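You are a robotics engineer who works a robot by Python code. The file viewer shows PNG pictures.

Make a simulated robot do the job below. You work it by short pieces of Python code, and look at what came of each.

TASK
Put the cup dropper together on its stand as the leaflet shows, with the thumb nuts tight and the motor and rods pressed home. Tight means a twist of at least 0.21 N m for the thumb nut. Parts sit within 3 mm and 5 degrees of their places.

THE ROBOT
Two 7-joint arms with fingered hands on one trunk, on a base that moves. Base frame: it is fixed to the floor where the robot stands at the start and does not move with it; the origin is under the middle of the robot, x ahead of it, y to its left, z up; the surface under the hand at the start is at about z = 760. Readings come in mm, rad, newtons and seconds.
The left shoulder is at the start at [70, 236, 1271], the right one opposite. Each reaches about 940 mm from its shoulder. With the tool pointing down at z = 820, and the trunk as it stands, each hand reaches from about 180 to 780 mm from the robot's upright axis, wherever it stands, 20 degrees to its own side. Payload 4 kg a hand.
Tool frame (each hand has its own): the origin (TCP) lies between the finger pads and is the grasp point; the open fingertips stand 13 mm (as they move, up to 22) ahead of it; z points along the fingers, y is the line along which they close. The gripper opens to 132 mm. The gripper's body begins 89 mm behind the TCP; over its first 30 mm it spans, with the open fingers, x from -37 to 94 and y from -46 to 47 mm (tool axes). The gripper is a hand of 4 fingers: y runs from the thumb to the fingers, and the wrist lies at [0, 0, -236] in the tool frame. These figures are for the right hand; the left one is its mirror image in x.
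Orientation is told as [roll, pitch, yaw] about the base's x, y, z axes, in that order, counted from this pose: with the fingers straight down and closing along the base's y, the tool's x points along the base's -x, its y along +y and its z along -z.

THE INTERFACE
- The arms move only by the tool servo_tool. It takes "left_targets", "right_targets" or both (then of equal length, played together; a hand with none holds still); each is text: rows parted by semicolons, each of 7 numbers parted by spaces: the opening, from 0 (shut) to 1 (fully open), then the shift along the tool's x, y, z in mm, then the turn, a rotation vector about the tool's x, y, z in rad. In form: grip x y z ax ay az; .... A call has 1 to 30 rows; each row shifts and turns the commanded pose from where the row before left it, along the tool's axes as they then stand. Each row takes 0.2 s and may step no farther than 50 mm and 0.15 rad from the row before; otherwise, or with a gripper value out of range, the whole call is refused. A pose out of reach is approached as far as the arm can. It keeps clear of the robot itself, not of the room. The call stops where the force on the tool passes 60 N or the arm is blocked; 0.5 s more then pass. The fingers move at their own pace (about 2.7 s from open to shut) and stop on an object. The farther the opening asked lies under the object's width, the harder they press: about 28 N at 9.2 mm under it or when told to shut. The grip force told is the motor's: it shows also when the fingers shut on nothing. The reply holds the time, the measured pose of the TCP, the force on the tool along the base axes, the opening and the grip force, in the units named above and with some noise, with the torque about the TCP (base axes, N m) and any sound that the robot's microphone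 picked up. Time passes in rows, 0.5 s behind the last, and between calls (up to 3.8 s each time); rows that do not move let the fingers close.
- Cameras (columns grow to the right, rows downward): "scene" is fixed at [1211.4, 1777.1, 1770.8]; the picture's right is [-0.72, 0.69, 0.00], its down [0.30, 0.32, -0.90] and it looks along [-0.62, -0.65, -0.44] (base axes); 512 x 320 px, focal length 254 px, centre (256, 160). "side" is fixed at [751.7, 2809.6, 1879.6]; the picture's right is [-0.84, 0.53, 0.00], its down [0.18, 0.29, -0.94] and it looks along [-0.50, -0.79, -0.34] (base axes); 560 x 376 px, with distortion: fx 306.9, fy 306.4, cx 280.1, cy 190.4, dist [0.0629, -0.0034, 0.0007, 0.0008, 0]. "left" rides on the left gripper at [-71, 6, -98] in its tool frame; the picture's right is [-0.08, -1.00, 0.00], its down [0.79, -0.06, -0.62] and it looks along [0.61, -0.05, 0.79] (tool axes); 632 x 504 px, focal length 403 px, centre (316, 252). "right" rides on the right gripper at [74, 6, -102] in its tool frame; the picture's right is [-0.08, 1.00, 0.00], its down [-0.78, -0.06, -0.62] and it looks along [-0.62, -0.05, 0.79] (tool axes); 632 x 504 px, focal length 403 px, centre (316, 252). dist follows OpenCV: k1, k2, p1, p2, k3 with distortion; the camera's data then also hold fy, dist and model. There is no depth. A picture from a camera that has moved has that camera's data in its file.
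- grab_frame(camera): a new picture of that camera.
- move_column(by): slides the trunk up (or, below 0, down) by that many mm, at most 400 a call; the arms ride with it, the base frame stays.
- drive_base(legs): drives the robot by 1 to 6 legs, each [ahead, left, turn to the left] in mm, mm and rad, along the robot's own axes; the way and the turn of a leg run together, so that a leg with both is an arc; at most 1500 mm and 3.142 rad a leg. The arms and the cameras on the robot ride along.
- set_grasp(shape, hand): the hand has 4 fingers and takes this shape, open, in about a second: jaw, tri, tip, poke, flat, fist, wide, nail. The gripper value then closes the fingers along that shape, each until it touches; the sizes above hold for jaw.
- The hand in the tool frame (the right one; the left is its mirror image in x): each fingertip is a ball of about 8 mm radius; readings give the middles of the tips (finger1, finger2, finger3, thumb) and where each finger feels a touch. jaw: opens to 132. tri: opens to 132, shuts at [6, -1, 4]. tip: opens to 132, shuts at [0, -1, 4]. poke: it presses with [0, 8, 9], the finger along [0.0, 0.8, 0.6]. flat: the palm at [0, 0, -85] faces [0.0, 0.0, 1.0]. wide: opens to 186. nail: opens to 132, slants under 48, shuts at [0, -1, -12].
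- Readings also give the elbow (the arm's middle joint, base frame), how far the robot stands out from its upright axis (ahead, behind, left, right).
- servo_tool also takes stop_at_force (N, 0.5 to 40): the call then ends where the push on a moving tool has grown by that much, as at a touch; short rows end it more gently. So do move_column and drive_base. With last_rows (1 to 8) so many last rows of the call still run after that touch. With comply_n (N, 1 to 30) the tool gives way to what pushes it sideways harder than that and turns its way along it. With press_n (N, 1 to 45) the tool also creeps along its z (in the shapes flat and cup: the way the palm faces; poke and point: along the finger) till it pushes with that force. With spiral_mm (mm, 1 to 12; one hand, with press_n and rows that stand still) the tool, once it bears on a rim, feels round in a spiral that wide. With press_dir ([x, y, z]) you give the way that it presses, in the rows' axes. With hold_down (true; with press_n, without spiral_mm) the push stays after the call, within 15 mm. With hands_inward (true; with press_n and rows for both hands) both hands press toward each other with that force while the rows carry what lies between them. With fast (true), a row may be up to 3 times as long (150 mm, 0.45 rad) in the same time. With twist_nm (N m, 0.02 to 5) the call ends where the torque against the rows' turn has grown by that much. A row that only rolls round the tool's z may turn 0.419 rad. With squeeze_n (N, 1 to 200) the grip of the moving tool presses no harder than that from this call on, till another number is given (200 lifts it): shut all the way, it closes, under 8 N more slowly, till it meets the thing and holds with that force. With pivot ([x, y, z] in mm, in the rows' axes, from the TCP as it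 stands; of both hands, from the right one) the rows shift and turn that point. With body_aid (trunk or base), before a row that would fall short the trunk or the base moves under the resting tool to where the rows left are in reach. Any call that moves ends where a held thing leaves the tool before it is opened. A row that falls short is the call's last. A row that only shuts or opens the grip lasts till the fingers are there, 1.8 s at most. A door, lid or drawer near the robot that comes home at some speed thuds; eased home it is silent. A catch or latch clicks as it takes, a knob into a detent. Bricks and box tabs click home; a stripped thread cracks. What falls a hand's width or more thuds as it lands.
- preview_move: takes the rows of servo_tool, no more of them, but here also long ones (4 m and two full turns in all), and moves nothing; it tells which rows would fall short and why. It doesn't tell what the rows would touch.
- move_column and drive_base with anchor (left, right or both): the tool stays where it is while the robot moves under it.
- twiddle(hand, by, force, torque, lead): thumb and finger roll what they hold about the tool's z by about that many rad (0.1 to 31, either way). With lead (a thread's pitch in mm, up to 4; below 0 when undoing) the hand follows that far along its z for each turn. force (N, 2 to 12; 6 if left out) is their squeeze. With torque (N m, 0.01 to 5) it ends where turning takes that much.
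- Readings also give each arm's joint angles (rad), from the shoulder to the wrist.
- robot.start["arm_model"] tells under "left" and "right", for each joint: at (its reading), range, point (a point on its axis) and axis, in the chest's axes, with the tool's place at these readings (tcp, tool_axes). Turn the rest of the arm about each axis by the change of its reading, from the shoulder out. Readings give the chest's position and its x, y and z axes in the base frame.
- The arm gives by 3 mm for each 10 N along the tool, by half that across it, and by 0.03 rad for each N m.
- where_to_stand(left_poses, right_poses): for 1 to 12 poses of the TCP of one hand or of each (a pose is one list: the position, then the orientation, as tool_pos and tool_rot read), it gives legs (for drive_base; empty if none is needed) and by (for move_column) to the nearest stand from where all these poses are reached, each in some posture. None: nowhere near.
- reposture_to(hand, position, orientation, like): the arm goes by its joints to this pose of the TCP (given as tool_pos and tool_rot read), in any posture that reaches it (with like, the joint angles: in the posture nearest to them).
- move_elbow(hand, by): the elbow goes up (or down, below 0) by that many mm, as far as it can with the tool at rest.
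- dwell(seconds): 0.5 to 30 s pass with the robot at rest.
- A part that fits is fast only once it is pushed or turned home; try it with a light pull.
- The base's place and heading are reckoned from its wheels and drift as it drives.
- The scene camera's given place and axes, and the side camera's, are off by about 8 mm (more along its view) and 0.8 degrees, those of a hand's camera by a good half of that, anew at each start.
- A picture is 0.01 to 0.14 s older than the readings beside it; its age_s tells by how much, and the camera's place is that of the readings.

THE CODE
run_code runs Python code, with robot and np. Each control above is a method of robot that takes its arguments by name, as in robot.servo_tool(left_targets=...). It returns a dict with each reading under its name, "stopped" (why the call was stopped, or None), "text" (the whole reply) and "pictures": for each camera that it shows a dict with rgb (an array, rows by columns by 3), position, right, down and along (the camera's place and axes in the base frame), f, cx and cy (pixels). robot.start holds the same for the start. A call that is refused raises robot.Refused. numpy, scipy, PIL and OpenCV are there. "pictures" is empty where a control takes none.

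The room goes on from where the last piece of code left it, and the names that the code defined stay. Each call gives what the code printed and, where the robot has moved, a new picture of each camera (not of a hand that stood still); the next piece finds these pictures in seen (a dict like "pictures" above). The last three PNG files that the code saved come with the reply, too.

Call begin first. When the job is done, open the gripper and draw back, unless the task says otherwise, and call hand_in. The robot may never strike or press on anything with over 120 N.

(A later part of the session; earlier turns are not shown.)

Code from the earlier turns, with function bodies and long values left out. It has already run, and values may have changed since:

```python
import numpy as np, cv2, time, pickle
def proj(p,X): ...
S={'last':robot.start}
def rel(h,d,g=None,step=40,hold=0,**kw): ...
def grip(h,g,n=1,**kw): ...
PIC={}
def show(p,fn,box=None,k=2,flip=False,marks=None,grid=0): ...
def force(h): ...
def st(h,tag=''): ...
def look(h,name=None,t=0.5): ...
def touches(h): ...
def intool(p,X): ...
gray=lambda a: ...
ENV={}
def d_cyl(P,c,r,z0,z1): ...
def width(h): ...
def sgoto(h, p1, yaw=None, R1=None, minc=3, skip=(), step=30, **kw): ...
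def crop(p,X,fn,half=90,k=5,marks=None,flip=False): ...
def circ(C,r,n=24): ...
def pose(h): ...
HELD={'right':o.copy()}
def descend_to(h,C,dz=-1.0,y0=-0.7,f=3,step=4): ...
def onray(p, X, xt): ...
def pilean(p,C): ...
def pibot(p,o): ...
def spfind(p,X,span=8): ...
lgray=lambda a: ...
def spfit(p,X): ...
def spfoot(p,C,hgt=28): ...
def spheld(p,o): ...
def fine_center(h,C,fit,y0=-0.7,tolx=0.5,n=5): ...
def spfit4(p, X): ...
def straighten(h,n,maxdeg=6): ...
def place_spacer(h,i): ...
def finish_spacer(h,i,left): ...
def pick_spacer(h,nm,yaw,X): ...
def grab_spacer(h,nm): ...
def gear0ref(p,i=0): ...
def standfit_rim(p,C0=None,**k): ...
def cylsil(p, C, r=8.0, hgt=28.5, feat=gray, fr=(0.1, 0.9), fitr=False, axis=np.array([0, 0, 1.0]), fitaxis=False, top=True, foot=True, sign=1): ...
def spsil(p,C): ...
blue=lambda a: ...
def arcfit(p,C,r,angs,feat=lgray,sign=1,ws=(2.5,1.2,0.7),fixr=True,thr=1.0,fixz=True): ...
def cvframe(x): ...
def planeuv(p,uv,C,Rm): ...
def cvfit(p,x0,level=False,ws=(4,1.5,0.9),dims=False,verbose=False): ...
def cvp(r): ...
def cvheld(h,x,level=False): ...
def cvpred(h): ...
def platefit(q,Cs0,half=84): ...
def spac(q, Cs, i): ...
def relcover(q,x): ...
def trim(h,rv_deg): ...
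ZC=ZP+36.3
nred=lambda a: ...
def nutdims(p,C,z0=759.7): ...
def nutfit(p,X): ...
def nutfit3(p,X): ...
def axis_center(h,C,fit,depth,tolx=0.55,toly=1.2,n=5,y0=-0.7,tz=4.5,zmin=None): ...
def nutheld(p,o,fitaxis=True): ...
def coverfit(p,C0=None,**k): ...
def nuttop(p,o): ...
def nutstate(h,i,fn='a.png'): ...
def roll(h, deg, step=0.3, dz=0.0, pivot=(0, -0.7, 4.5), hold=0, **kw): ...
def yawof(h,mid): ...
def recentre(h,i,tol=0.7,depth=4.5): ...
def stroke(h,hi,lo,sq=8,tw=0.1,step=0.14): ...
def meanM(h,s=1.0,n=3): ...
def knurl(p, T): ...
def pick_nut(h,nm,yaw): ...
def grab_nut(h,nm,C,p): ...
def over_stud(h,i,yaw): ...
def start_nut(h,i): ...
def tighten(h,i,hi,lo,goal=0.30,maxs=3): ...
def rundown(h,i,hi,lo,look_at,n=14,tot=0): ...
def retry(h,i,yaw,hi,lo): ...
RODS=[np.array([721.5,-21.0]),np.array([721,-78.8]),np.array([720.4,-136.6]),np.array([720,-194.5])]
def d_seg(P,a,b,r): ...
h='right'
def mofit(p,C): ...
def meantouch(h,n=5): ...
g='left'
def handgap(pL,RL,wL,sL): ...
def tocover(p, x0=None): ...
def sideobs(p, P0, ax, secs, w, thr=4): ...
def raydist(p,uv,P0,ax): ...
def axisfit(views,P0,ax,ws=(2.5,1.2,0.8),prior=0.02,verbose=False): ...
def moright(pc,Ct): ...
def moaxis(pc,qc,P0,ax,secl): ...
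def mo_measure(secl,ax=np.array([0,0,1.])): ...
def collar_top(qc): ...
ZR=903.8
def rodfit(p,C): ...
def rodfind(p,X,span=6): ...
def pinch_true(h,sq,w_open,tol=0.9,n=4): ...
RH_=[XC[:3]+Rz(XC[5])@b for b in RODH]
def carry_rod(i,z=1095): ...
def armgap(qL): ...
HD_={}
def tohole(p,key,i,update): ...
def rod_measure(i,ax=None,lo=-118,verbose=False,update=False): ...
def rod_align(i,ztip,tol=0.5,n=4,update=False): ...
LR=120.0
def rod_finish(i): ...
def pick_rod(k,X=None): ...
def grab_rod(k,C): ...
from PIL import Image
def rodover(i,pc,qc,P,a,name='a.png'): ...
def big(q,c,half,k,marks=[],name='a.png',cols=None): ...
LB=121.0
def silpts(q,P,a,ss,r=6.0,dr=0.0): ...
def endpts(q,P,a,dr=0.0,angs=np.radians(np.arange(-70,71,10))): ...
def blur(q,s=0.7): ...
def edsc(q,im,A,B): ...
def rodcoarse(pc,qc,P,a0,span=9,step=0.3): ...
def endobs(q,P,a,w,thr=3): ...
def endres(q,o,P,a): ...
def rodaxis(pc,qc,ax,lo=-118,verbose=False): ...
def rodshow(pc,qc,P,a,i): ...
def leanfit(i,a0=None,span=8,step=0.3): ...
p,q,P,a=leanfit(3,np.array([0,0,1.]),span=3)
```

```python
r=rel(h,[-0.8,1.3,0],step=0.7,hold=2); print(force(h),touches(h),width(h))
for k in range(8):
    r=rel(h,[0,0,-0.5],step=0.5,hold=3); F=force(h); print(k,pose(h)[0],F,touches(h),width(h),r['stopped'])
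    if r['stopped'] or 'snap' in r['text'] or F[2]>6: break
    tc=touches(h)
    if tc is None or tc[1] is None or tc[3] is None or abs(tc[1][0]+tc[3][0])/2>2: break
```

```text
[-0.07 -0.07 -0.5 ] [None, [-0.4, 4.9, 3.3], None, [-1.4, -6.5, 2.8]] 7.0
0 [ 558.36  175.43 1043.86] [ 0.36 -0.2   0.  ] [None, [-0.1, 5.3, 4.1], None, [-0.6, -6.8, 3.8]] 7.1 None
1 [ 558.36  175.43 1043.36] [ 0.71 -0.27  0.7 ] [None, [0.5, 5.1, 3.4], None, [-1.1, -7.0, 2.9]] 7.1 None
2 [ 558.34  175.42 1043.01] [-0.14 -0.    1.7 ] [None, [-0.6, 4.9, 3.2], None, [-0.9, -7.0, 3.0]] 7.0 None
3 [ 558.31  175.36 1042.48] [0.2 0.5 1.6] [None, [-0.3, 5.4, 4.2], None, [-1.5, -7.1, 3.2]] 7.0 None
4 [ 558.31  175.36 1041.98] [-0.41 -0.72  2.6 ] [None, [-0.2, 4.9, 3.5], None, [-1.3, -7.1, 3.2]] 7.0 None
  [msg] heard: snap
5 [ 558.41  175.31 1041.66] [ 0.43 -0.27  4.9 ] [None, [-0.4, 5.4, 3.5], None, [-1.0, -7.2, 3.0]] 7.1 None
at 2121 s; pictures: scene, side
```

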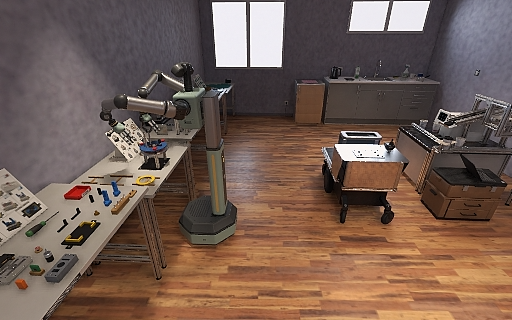

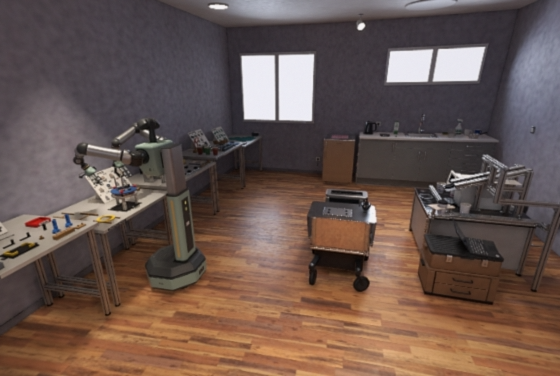

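```python
def rod_finish(i,push=True):
    if push:
        for k in range(4):
            if force(h)[2]>6.5: break
            rel(h,[0,0,-0.5],step=0.5,hold=3)
    F1=force(h)
    for k in range(10):
        rel(h,[0,0,0.7],step=0.7,hold=3)
        if force(h)[2]<-2.5: break
    print('  after push',F1,'pull',force(h),k,touches(h)); ok=force(h)[2]<-2.5
    rel(h,[0,0,-0.8],step=0.4,hold=1)
    if not ok: raise RuntimeError('rod not fast')
    grip(h,24/132,4); print('  opened',force(h))
    p,q,P,a=leanfit(i,np.array([0,0,1.]),span=2); rodshow(p,q,P,a,i)
    r=rel(h,[0,0,48],step=6,stop_at_force=3)
    ENV['prod%d'%i]=(d_cyl,RH_[i][:2],6.5,ZC,ZC+137)
    t,R=pose(h); sgoto(h,[t[0],t[1],1125],90,step=15,minc=0)
rod_finish(3); st(h)
```

```text
after push [1.27 0.03 5.6 ] pull [ 0.8 -0.9 -1.9] 9 [None, [-0.4, 4.6, 5.7], None, [-0.8, -6.9, 3.1]]
Traceback (most recent call last):
  File "code231", line 18, in <module>
    rod_finish(3); st(h)
    ~~~~~~~~~~^^^
  File "code231", line 12, in rod_finish
    if not ok: raise RuntimeError('rod not fast')
               ^^^^^^^^^^^^^^^^^^^^^^^^^^^^^^^^^^
RuntimeError: rod not fast
at 2134 s; pictures: scene, side
```

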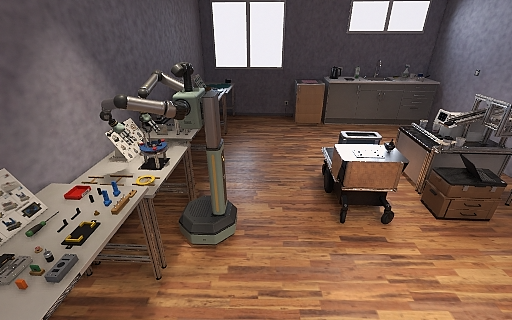

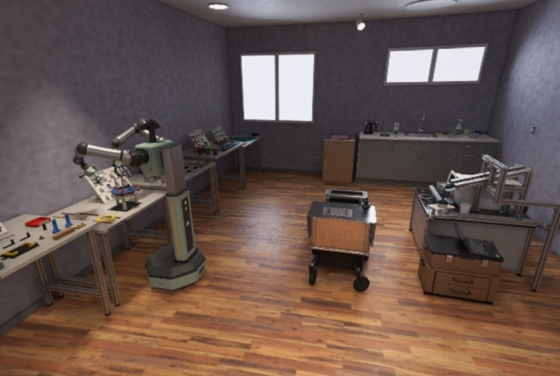

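```python
st(h); print(force(h),touches(h))
p,q,P,a=leanfit(3,np.array([0,0,1.]),span=2); rodshow(p,q,P,a,3)
```

```text
r t 2134.0 p [ 558.6  175.1 1044.9] rpy(deg) [ 3.   0.7 89.8] F [-0.1 -0.7 -2.2] M [-0.01  0.03  0.01] w 5.1 ff 8.3 stop None
[-0.13 -0.71 -2.2 ] [None, [0.5, 4.7, 5.1], None, [-1.4, -6.7, 3.3]]
  lean [ 0.1  -0.05] sc 49 top [ 559.82  174.5  1054.4 ] [ 559.58  174.22 1054.4 ] (np.float64(0.07), 37, np.float64(5.93)) tool [ 0.89 -0.28 -8.6 ]
at 2135 s; pictures: scene, side, a.png
```

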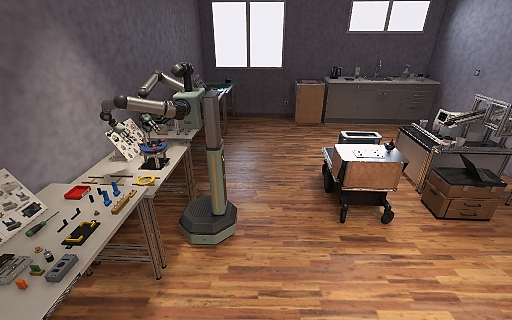

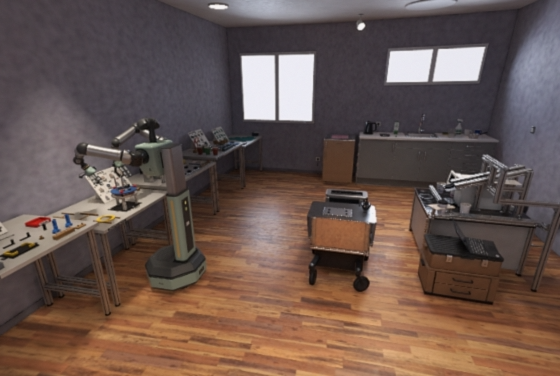

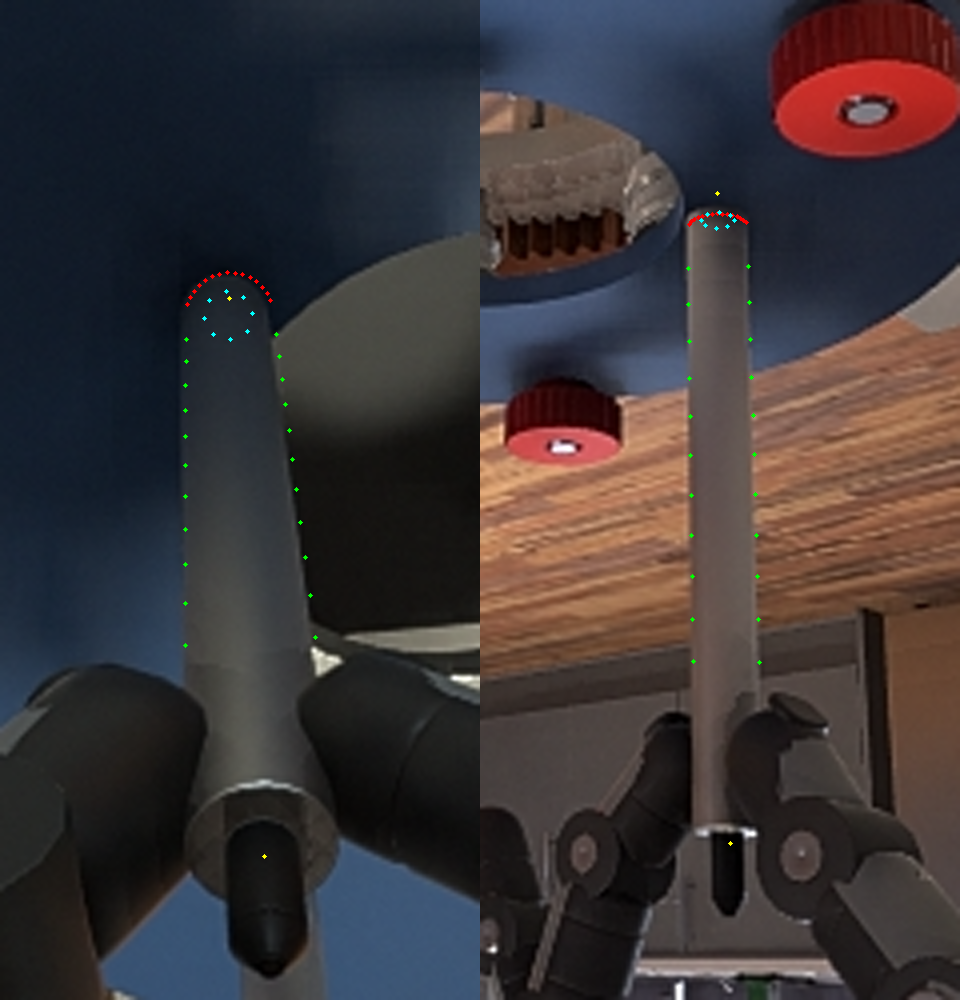

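```python
def rod_release(i):
    grip(h,24/132,4); print('  opened',force(h))
    p,q,P,a=leanfit(i,np.array([0,0,1.]),span=2); rodshow(p,q,P,a,i)
    r=rel(h,[0,0,48],step=6,stop_at_force=3)
    ENV['prod%d'%i]=(d_cyl,RH_[i][:2],6.5,ZC,ZC+137)
    t,R=pose(h); sgoto(h,[t[0],t[1],1125],90,step=15,minc=0)
rel(h,[0,0,-0.8],step=0.4,hold=1); rod_release(3); st(h)
sgoto(h,[600,60,1125],90,step=30); sgoto(h,[722,-35,1020],90,step=30); p=look(h); show(p) if False else None
print(RODS,ZR)
```

```text
opened [ 0.29 -0.14  0.8 ]
  lean [0.3 1. ] sc 52 top [ 560.25  176.78 1054.37] [ 559.81  174.23 1054.37] (np.float64(0.1), 37, np.float64(5.83)) tool [ 0.75 -0.87 -8.47]
 r t 2143.4 p [ 558.7  175.  1125. ] rpy(deg) [ 0.3  0.1 90. ] F [-0.8  0.5  0. ] M [-0.03 -0.04  0.  ] w 24.9 ff 0.2 stop None
[array([721.5, -21. ]), array([721. , -78.8]), array([ 720.4, -136.6]), array([ 720. , -194.5])] 903.8
at 2148 s; pictures: scene, right, side, a.png
```

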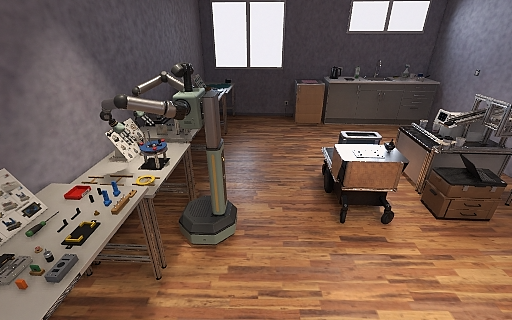

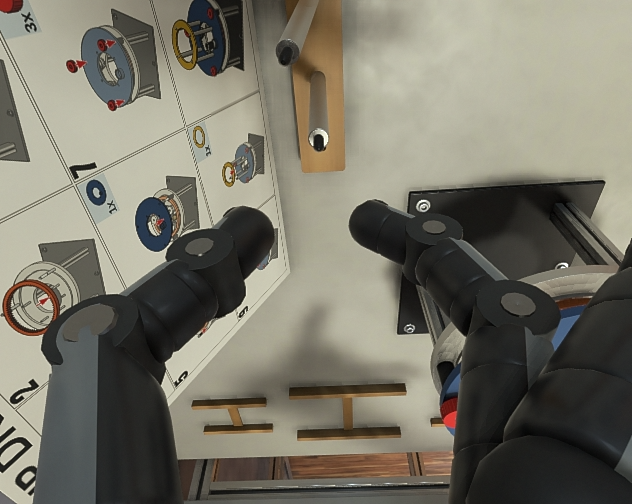

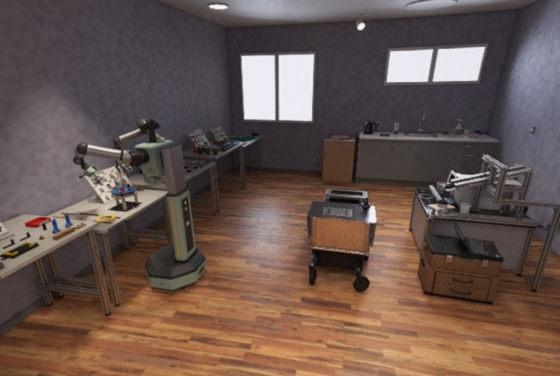

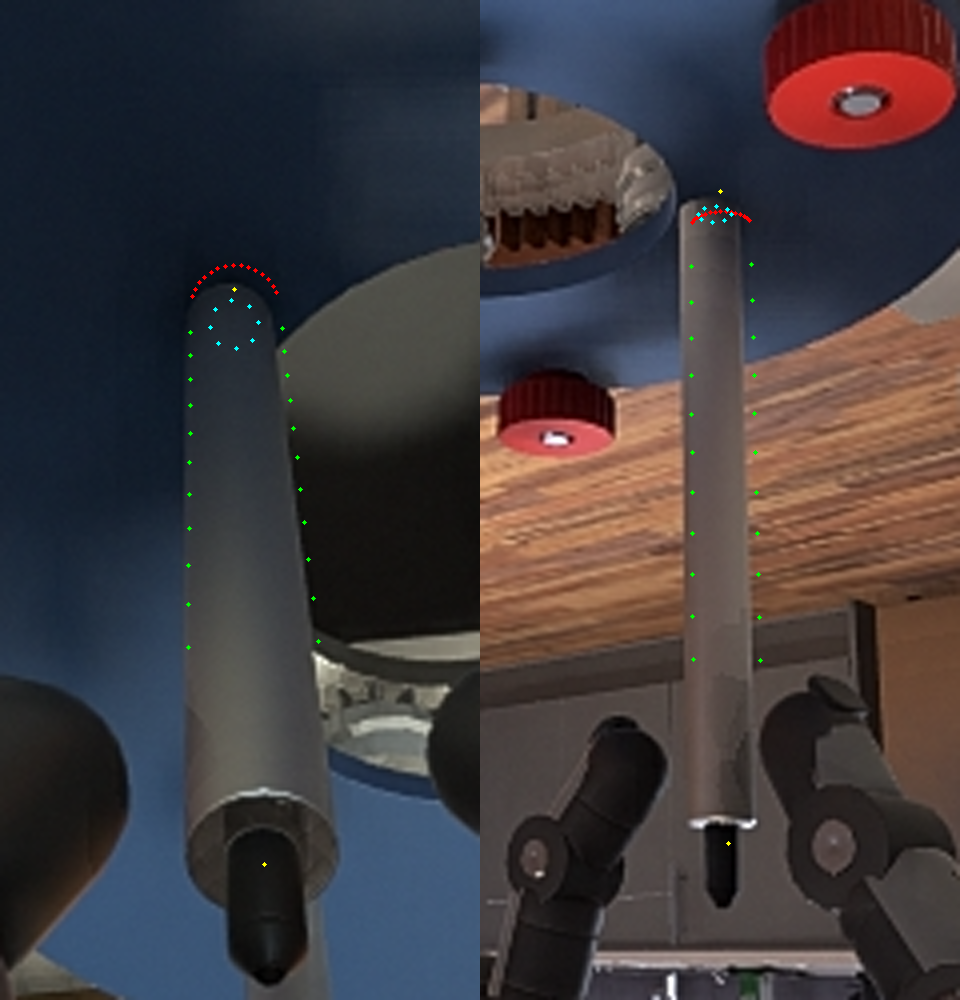

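```python
PIC['r1a']=p
print(ENV['rod1'][1:],ENV['rod0'][1:])
X=np.r_[RODS[0],ZR]
sgoto(h,[X[0],X[1],1000],90,step=30); sgoto(h,[X[0],X[1],948],90,step=12); grip(h,26/132,1)
p=look(h); PIC['r1b']=p; C,e=rodfind(p,X); print(C,e)
assert e[0]<0.2 and np.hypot(*(C-X)[:2])<5
descend_to(h,C,dz=18,step=5); p=look(h); C,e=rodfind(p,C,3); print(C,e)
descend_to(h,C,dz=-7.5,step=3); p,C=axis_center(h,C,lambda p,C:rodfind(p,C,3),12.0); crop(p,C,'a.png',half=80,k=6,marks=np.vstack([circ(C,3,8),circ(C,6,12)]))
```

```text
((721, -78.8, 786), array([734.86, -66.29, 917.68]), 8) (array([721.5, -21. ]), 7, 760, 921)
[720.3 -19.6 903.8] (np.float64(0.13), 37, np.float64(5.97))
[719.11 -21.81 903.8 ] (np.float64(0.07), 30, np.float64(5.44))
  C [720.31 -19.79 903.8 ] off [-2.41 -1.05 -0.  ] dz 0.2 (np.float64(0.1), 37, np.float64(6.0))
  C [720.01 -19.52 903.8 ] off [-0.6   0.29 -0.  ] dz -0.2 (np.float64(0.09), 37, np.float64(6.01))
  C [720.54 -20.26 903.8 ] off [ 0.59 -0.52  0.  ] dz -0.3 (np.float64(0.08), 37, np.float64(6.01))
  C [720.75 -19.88 903.8 ] off [-0.25 -0.25  0.  ] dz -0.5 (np.float64(0.12), 37, np.float64(6.02))
at 2160 s; pictures: scene, right, side, a.png
```

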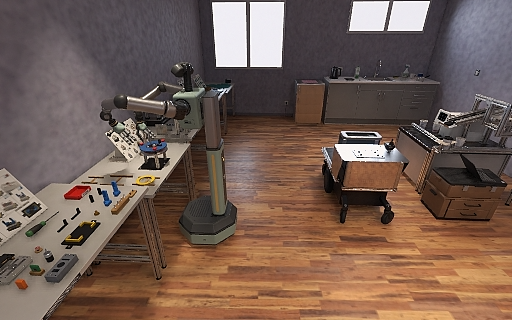

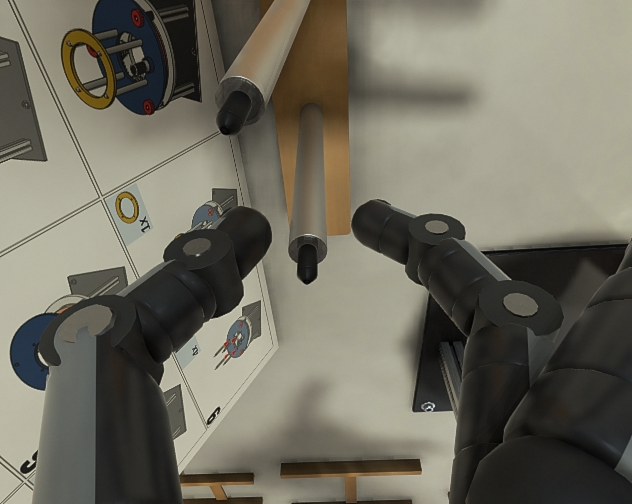

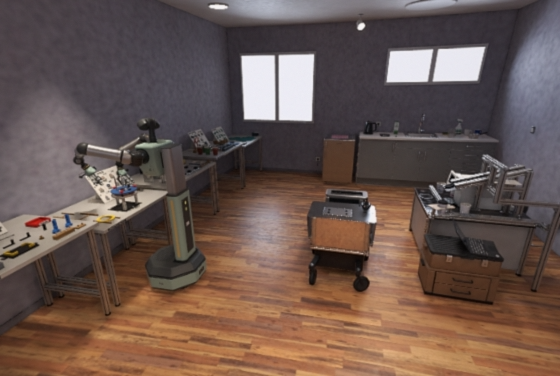

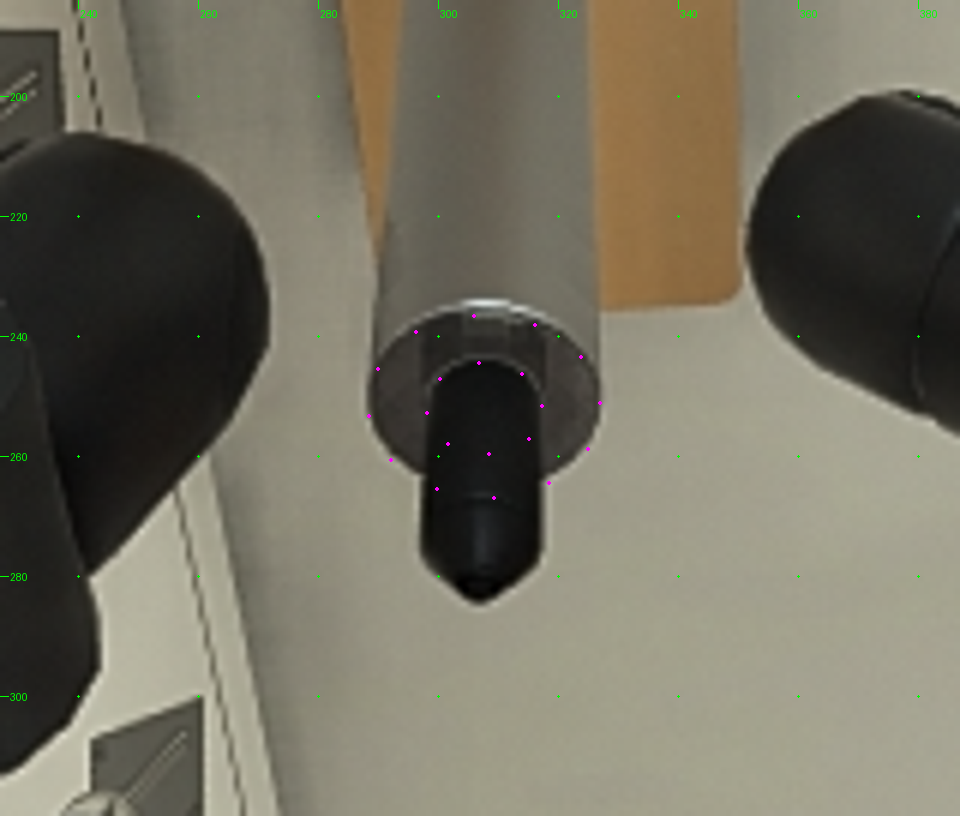

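```python
PIC['r1c']=p
def pinch_true2(h,sq,w_open,tol=0.7,n=5,bias=0.0):
    for i in range(n):
        grip(h,0.0,4,squeeze_n=sq); (t1,t2),(b1,b2)=meantouch(h,5); bx=(b1[0]+b2[0])/2
        ax=(t1[0]+t2[0])/2; print('  axis x %.1f off %.1f'%(ax,ax-bx),t1,t2,b1,b2,force(h))
        if abs(ax-bias)<tol or i==n-1: return ax,ax-bx
        grip(h,w_open/132,3); t,R=pose(h); rel(h,(R@[(ax-bias)*0.7,0,0])*[1,1,0],step=1.5,hold=1)
def grab_rod(k,C):
    ax_,off=pinch_true2(h,8,22,tol=0.7)
    p=look(h); C,e=rodfind(p,C,5); C=onray(p,C,ax_); C,e=rodfit(p,C); HELD[h]=intool(p,C); print(HELD[h],e)
    if abs(ax_)>1.0: raise RuntimeError('off centre')
    r=rel(h,[0,0,30],step=3,stop_at_force=5); st(h); print(touches(h)); ENV.pop('rod%d'%k)
    if r['stopped']: raise RuntimeError('stuck')
grab_rod(0,C)
```

```text
axis x 1.3 off 1.6 [1.0, 5.6, 5.0] [1.6, -6.1, 2.9] [-0.6, 11.2, 5.0] [0.0, -12.8, 3.9] [-0.07  0.07  0.5 ]
  axis x 1.3 off 1.0 [1.3, 5.0, 4.9] [1.3, -6.9, 2.8] [0.3, 10.9, 5.0] [0.3, -14.2, 3.5] [-1.06  0.19 -0.5 ]
  axis x 1.2 off 1.1 [1.1, 6.2, 6.1] [1.4, -6.1, 4.0] [0.0, 11.5, 5.7] [0.2, -13.0, 4.2] [-0.01  0.42 -1.3 ]
  axis x 0.5 off 0.6 [0.8, 6.3, 4.9] [0.1, -5.8, 2.9] [0.0, 11.6, 5.3] [-0.2, -12.6, 2.7] [-0.74  1.54 -0.2 ]
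[  0.32   0.76 -10.5 ] (np.float64(0.07), 37, np.float64(5.92))
 r t 2188.9 p [719.6 -22.8 926.7] rpy(deg) [-0.1  0.1 90. ] F [-0.3 -0.9 -0.4] M [ 0.02  0.02 -0.01] w 9.1 ff 8.1 stop None
[None, [1.7, 6.3, 5.8], None, [0.2, -7.2, 2.6]]
at 2189 s; pictures: scene, right, side
```

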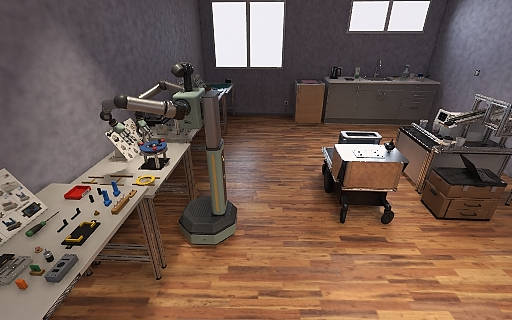

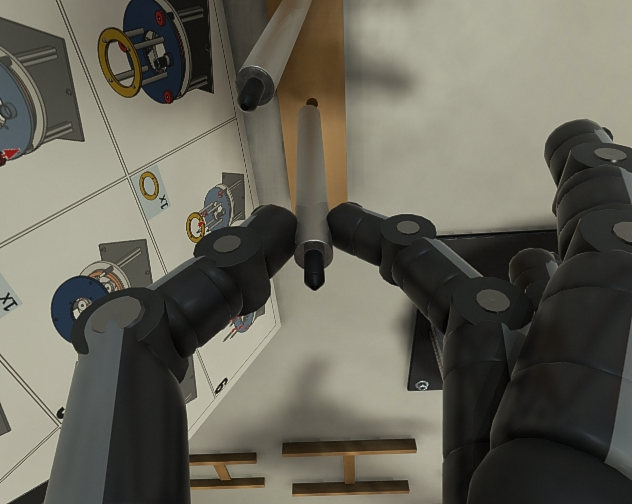

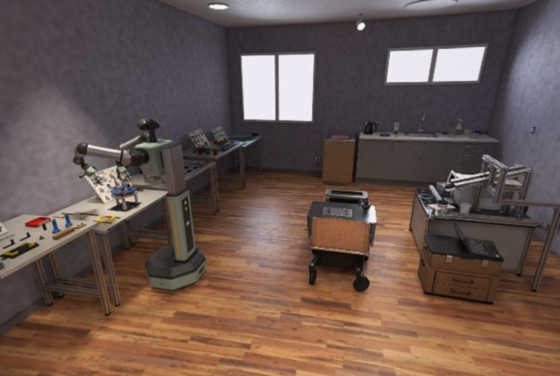

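```python
PIC['r1d']=look(h)
carry_rod(1,z=1085)
HD_.clear(); S['span']=6; pc,qc,P,a=rod_measure(1,np.array([-0.03,0,1.]),update=True,verbose=True); rodshow(pc,qc,P,a,1)
print(force(h),touches(h))
```

```text
gap 130.41654800172742
    hole R [-0.87 -0.67] 0.26 35
    hole L [-0.08  0.16] 0.15 22
    r [5.91, 6.07, 5.98, 6.0]
  rod top [ 484.49  249.22 1096.2 ] lean [-1.72  0.3 ] res 0.04 95 120 ends 10 13 [-0.19, 0.26] in tool [-0.01  1.03 -9.97] sc 42
   tip-hole [ 3.14 -1.64 36.37] L 121.3
[-1.35  0.18 -0.3 ] [None, [1.6, 6.4, 4.6], None, [-0.2, -5.7, 3.2]]
at 2200 s; pictures: scene, right, side, a.png
```

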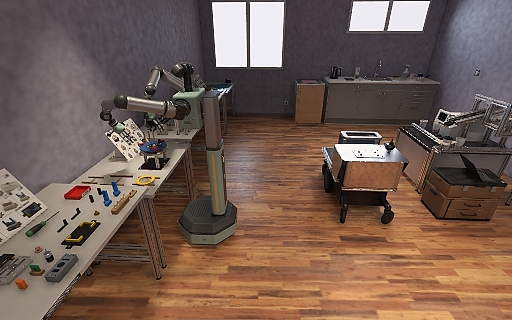

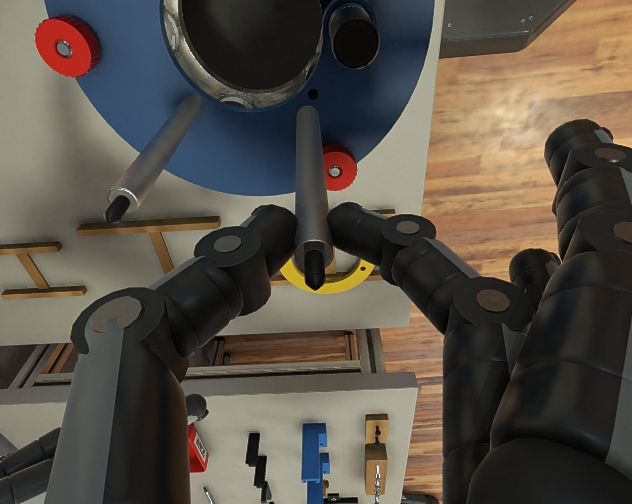

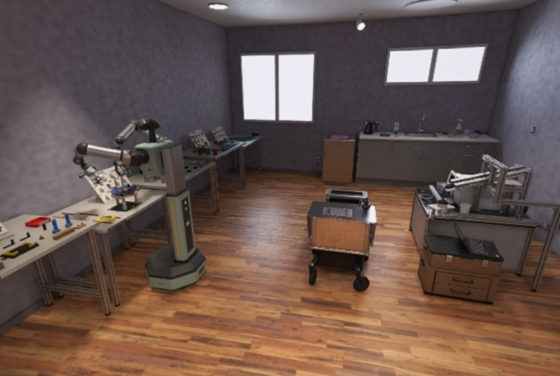

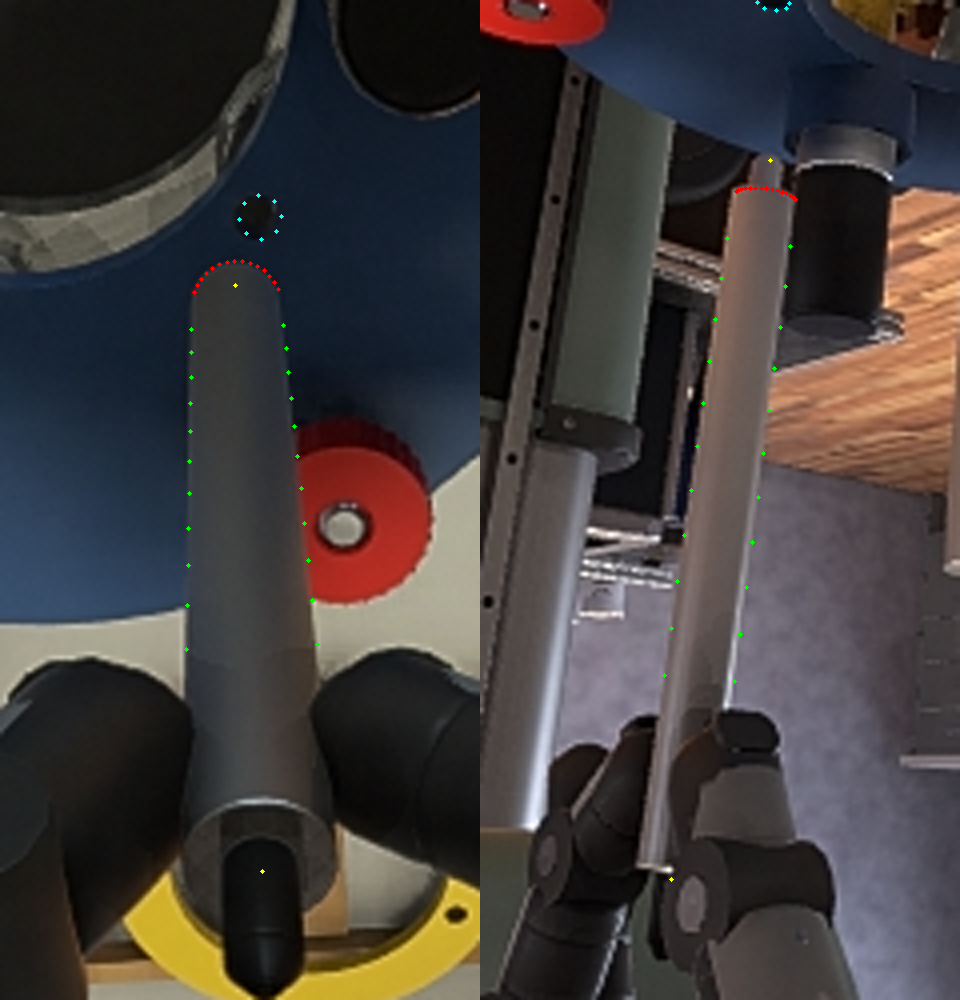

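```python
q=tocover(look(h))
for nm,ft in (('blue',blue),('lgray',lgray),('gray',gray)):
    print(nm,arcfit(q,RH_[1],3.3,np.arange(0,360,10),feat=ft,sign=1,ws=(1.8,1.0,0.7),thr=1)[0]-RH_[1],arcfit(q,RH_[1],3.3,np.arange(0,360,10),feat=ft,sign=1,ws=(1.8,1.0,0.7),thr=1)[1:])
def tohole(p,key,i,update):
    q=tocover(p)
    if update:
        C,rr,e,n=arcfit(q,RH_[i],3.3,np.arange(0,360,10),feat=lgray,sign=1,ws=(1.8,1.0,0.7),thr=2)
        print('    hole',key,(C-RH_[i])[:2].round(2),round(e,2),n)
        if n>=22 and e<0.3 and np.hypot(*(C-RH_[i])[:2])<2.5: HD_[key]=(RH_[i]-C)*[1,1,0]
    d=HD_.get(key,np.zeros(3)); q['position']=q['position']+d; q['tool']=(q['tool'][0]+d,q['tool'][1]); return q
S['span']=2.1
pc,qc,P,a=rod_align(1,22,tol=0.8,n=2,update=True); rodshow(pc,qc,P,a,1); st(h); print(HD_)
```

```text
blue [-0.85 -0.87  0.  ] (3.3, np.float64(0.0916921552095804), 27)
lgray [-0.52 -0.35  0.  ] (3.3, np.float64(0.08061643967153875), 28)
gray [-0.5  -0.36  0.  ] (3.3, np.float64(0.09119963769248596), 29)
    hole R [-0.54 -0.31] 0.09 29
    hole L [0.02 0.11] 0.13 22
  rod top [ 484.14  248.85 1096.08] lean [-1.72  0.3 ] res 0.04 92 120 ends 10 13 [-0.25, 0.28] in tool [-0.01  1.01 -9.89] sc 42
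   tip-hole [ 2.78 -2.02 36.24] L 121.4
    hole R [-0.35 -0.26] 0.12 36
    hole L [-0.37  0.19] 0.13 22
  rod top [ 486.5   250.94 1082.24] lean [0.24 0.11] res 0.04 102 119 ends 10 5 [-0.48, 0.49] in tool [  0.19   1.02 -10.  ] sc 37
   tip-hole [ 0.77  0.5  22.34] L 121.5
    hole R [-0.57 -0.38] 0.15 34
    hole L [0.12 0.29] 0.12 22
  rod top [ 486.09  251.09 1082.52] lean [0.22 0.02] res 0.04 107 119 ends 10 12 [-0.32, 0.33] in tool [  0.2    1.04 -10.1 ] sc 40
   tip-hole [ 0.41  0.85 22.62] L 121.3
 r t 2206.2 p [ 486.2  251.2 1070.9] rpy(deg) [ 2.1 -0.2 90.1] F [-0.6 -0.6 -0.9] M [ 0.06 -0.01  0.01] w 9.0 ff 7.7 stop None
{'R': array([0.57, 0.38, 0.  ]), 'L': array([-0.12, -0.29,  0.  ])}
at 2206 s; pictures: scene, right, side, a.png
```

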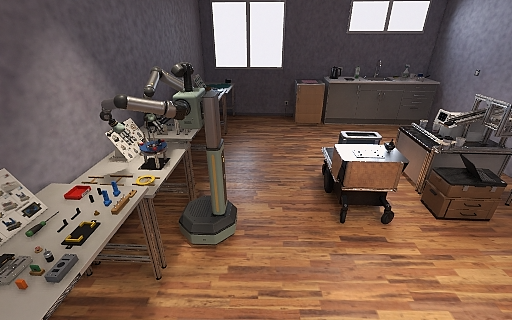

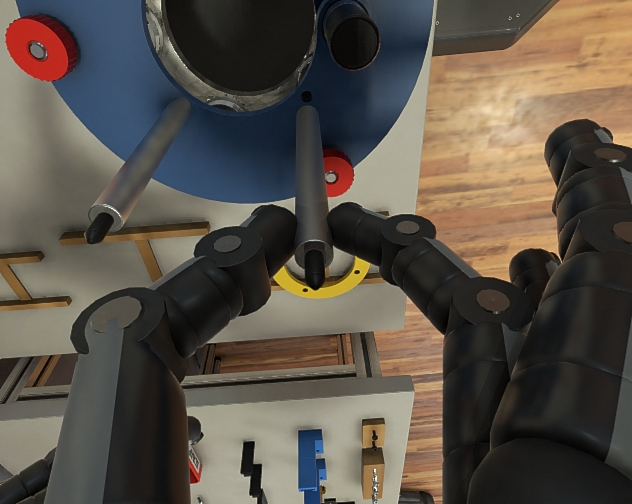

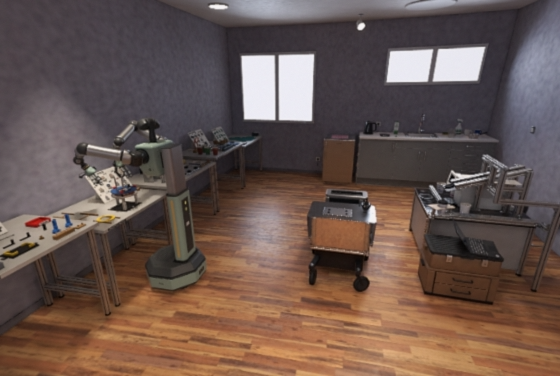

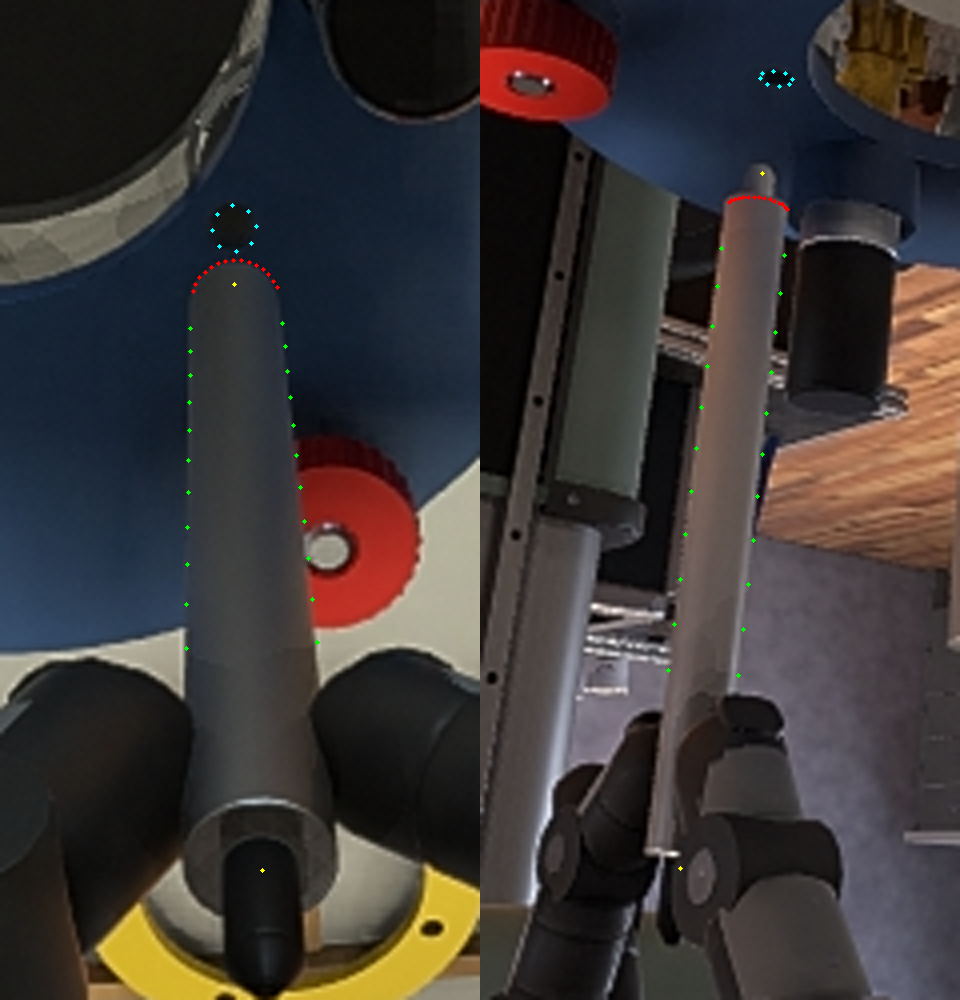

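```python
pc,qc,P,a=rod_align(1,4.0,tol=0.45,n=5,update=False); rodshow(pc,qc,P,a,1); st(h)
def rod_insert(i,z0):
    z=z0; snapped=False
    for k in range(24):
        dz=1.5 if z>-4.5 else 0.6
        r=rel(h,[0,0,-dz],step=0.75,hold=3); z-=dz; F=force(h); tc=touches(h); print('  z %.1f'%z,pose(h)[0],F,tc and (tc[1],tc[3]),width(h),r['stopped'])
        if 'snap' in r['text']: snapped=True; break
        if r['stopped'] or F[2]>(2.2 if z>-5.5 else 6.5) or z<-13: break
        if tc is None or tc[1] is None or tc[3] is None or abs(tc[1][0]+tc[3][0])/2>2.2: break
    return snapped,z
tip=P-a*(LR+8)-RH_[1]
if np.hypot(*tip[:2])<0.6: print(rod_insert(1,tip[2]))
```

```text
rod top [ 484.79  251.42 1082.09] lean [-2.68  0.36] res 0.04 92 119 ends 10 3 [-0.2, 0.43] in tool [-0.16  2.33 -9.6 ] sc 18
   tip-hole [ 5.59  0.43 22.34] L 121.2
  rod top [ 484.29  247.14 1065.61] lean [-0.69 -0.22] res 0.04 107 118 ends 10 12 [-0.25, 0.37] in tool [  0.16   2.48 -10.06] sc 43
   tip-hole [ 0.64 -2.55  5.72] L 121.4
  rod top [ 484.58  249.15 1064.09] lean [-0.65 -1.31] res 0.04 111 118 ends 10 0 [0.14] in tool [  0.99   2.56 -11.44] sc 41
   tip-hole [0.84 1.88 4.24] L 120.9
  rod top [ 486.08  252.46 1062.93] lean [1.82 1.4 ] res 0.04 105 117 ends 10 12 [-0.03, 0.08] in tool [-0.13  1.34 -9.92] sc 39
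   tip-hole [-3.17 -0.86  3.13] L 121.1
  rod top [ 485.89  249.91 1061.87] lean [0.18 0.16] res 0.04 111 119 ends 10 13 [0.24, -0.0] in tool [-0.56  1.29 -9.49] sc 40
   tip-hole [ 0.29 -0.63  1.97] L 120.7
  rod top [ 485.4   250.52 1064.64] lean [0.16 0.01] res 0.04 111 120 ends 10 13 [-0.02, 0.19] in tool [  0.01   1.31 -10.  ] sc 41
   tip-hole [-0.16  0.3   4.75] L 121.1
 r t 2218.3 p [ 486.   251.2 1053.4] rpy(deg) [ 3.6 -0.4 90.1] F [ 0.4 -0.3  0.7] M [ 0.02 -0.01  0.03] w 8.4 ff 7.8 stop None
  z 3.2 [ 485.9   251.42 1051.64] [ 0.27  0.85 -0.7 ] ([1.2, 5.9, 5.2], [-0.3, -5.9, 4.3]) 8.4 None
  z 1.7 [ 485.64  251.16 1050.13] [ 0.78 -0.2  -0.3 ] ([1.4, 6.1, 4.4], [0.4, -5.8, 4.4]) 8.4 None
  z 0.2 [ 485.08  251.08 1048.53] [ 0.86 -0.41 -0.7 ] ([0.1, 5.3, 3.1], [0.4, -6.9, 2.8]) 7.1 None
  z -1.3 [ 484.84  250.82 1047.31] [0.13 0.57 2.2 ] ([-0.1, 5.0, 2.7], [0.4, -5.3, 2.1]) 7.6 None
  z -2.8 [ 484.78  251.09 1046.37] [-0.64  0.06  5.8 ] ([-0.2, 5.9, 2.8], [0.1, -5.8, 2.0]) 7.0 None
(False, np.float64(-2.754507548022957))
at 2224 s; pictures: scene, right, side, a.png
```

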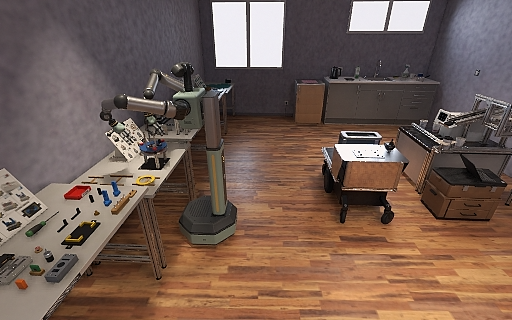

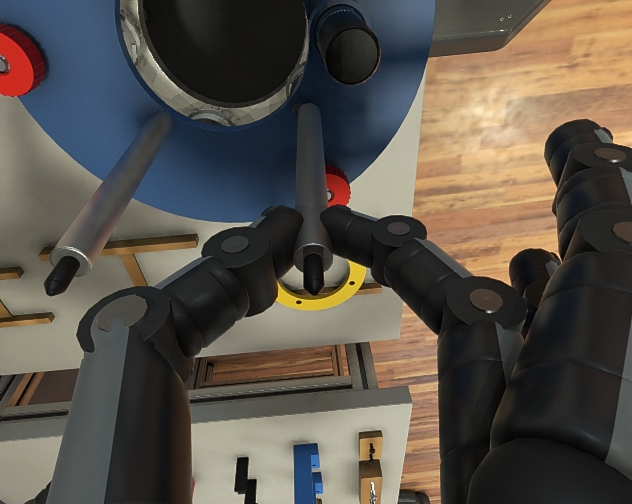

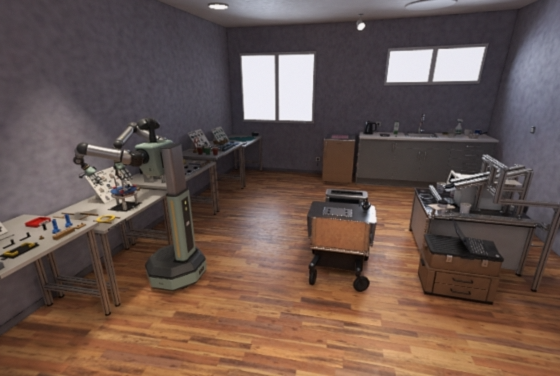

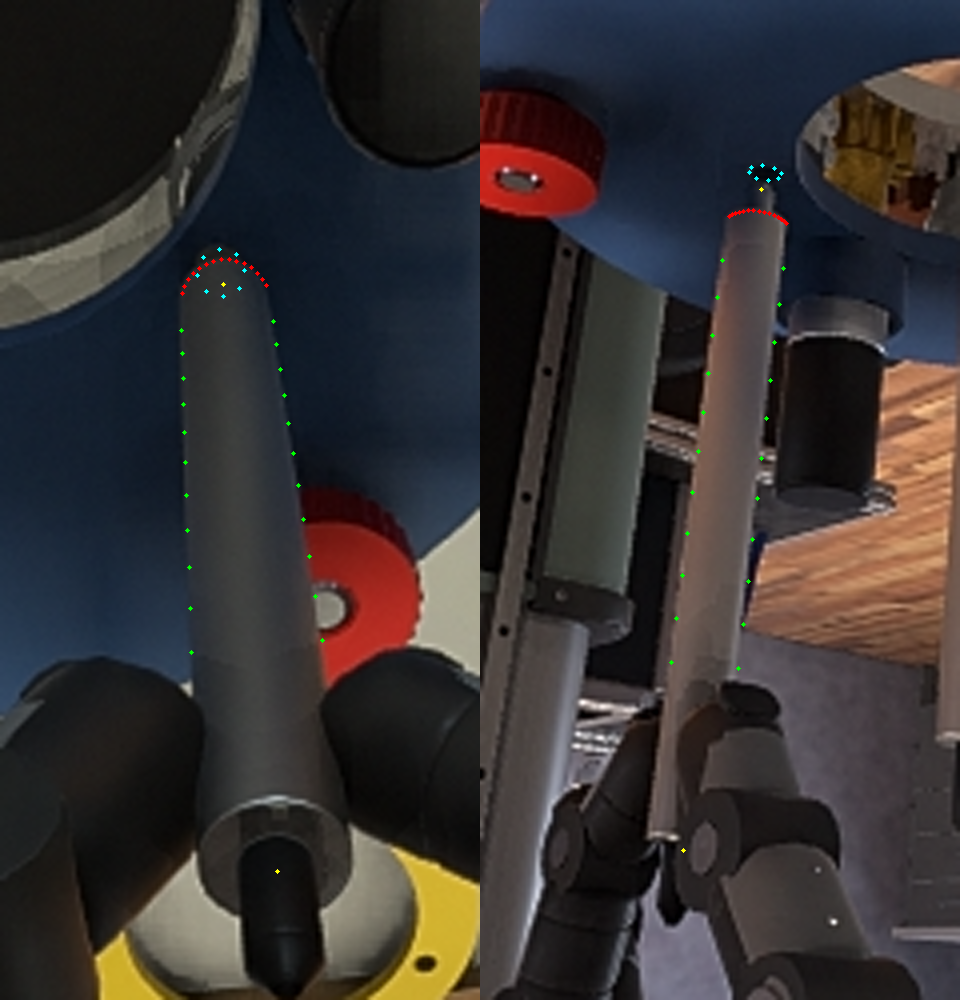

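```python
def tipshow(pc,qc,P,a,i,name='a.png'):
    ims=[]
    for q in (pc,qc):
        c=proj(q,RH_[i]+[0,0,4]); ims.append(big(q,c,(24,24),12,[proj(q,silpts(q,P,a,np.arange(-100,-121,-4.0))),proj(q,endpts(q,P,a)),proj(q,np.array([P-a*(LB+8)])),proj(q,circ(RH_[i],3.3,8))],None))
        ims.append(big(q,c,(24,24),12,[],None))
    im=np.vstack([np.hstack(ims[:2]),np.hstack(ims[2:])]); im=np.clip((im/255.)**0.7*300,0,255).astype(np.uint8); Image.fromarray(im).save(name)
S['span']=4
pc,qc,P,a=rod_measure(1,verbose=True); tipshow(pc,qc,P,a,1); print(pc['shift'],qc['shift'],pc['cv'][1:],qc['cv'][1:])
r=rel(h,[0,0,2.0],step=0.7,hold=3); print(force(h),touches(h))
pc,qc,P,a=rod_measure(1,verbose=True); tipshow(pc,qc,P,a,1,'b.png'); print(pc['shift'],qc['shift'])
```

```text
r [6.13, 6.08, 5.99, 6.1]
  rod top [ 484.96  251.75 1056.7 ] lean [2.5  0.98] res 0.04 112 119 ends 0 3 [0.2] in tool [-0.48  0.55 -7.18] sc 42
   tip-hole [-5.84 -0.62 -3.05] L 117.0
[-0.28 -0.15  3.13] [-1.11 -0.79 -0.56] (0.25, 'OI', 149) (0.22, 'OOIIh', 177)
[ 0.08 -0.49  1.7 ] [None, [-0.2, 5.7, 4.3], None, [0.5, -4.9, 1.7]]
    r [6.11, 6.09, 5.99, 6.01]
  rod top [ 485.33  252.19 1056.34] lean [2.67 1.22] res 0.04 113 120 ends 1 2 [-0.81, -0.09] in tool [-0.53  0.58 -6.59] sc 40
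   tip-hole [-5.82 -0.72 -3.39] L 116.5
[-0.08  0.01  1.51] [-1.09 -0.83 -0.52]
at 2227 s; pictures: scene, side, a.png, b.png
```

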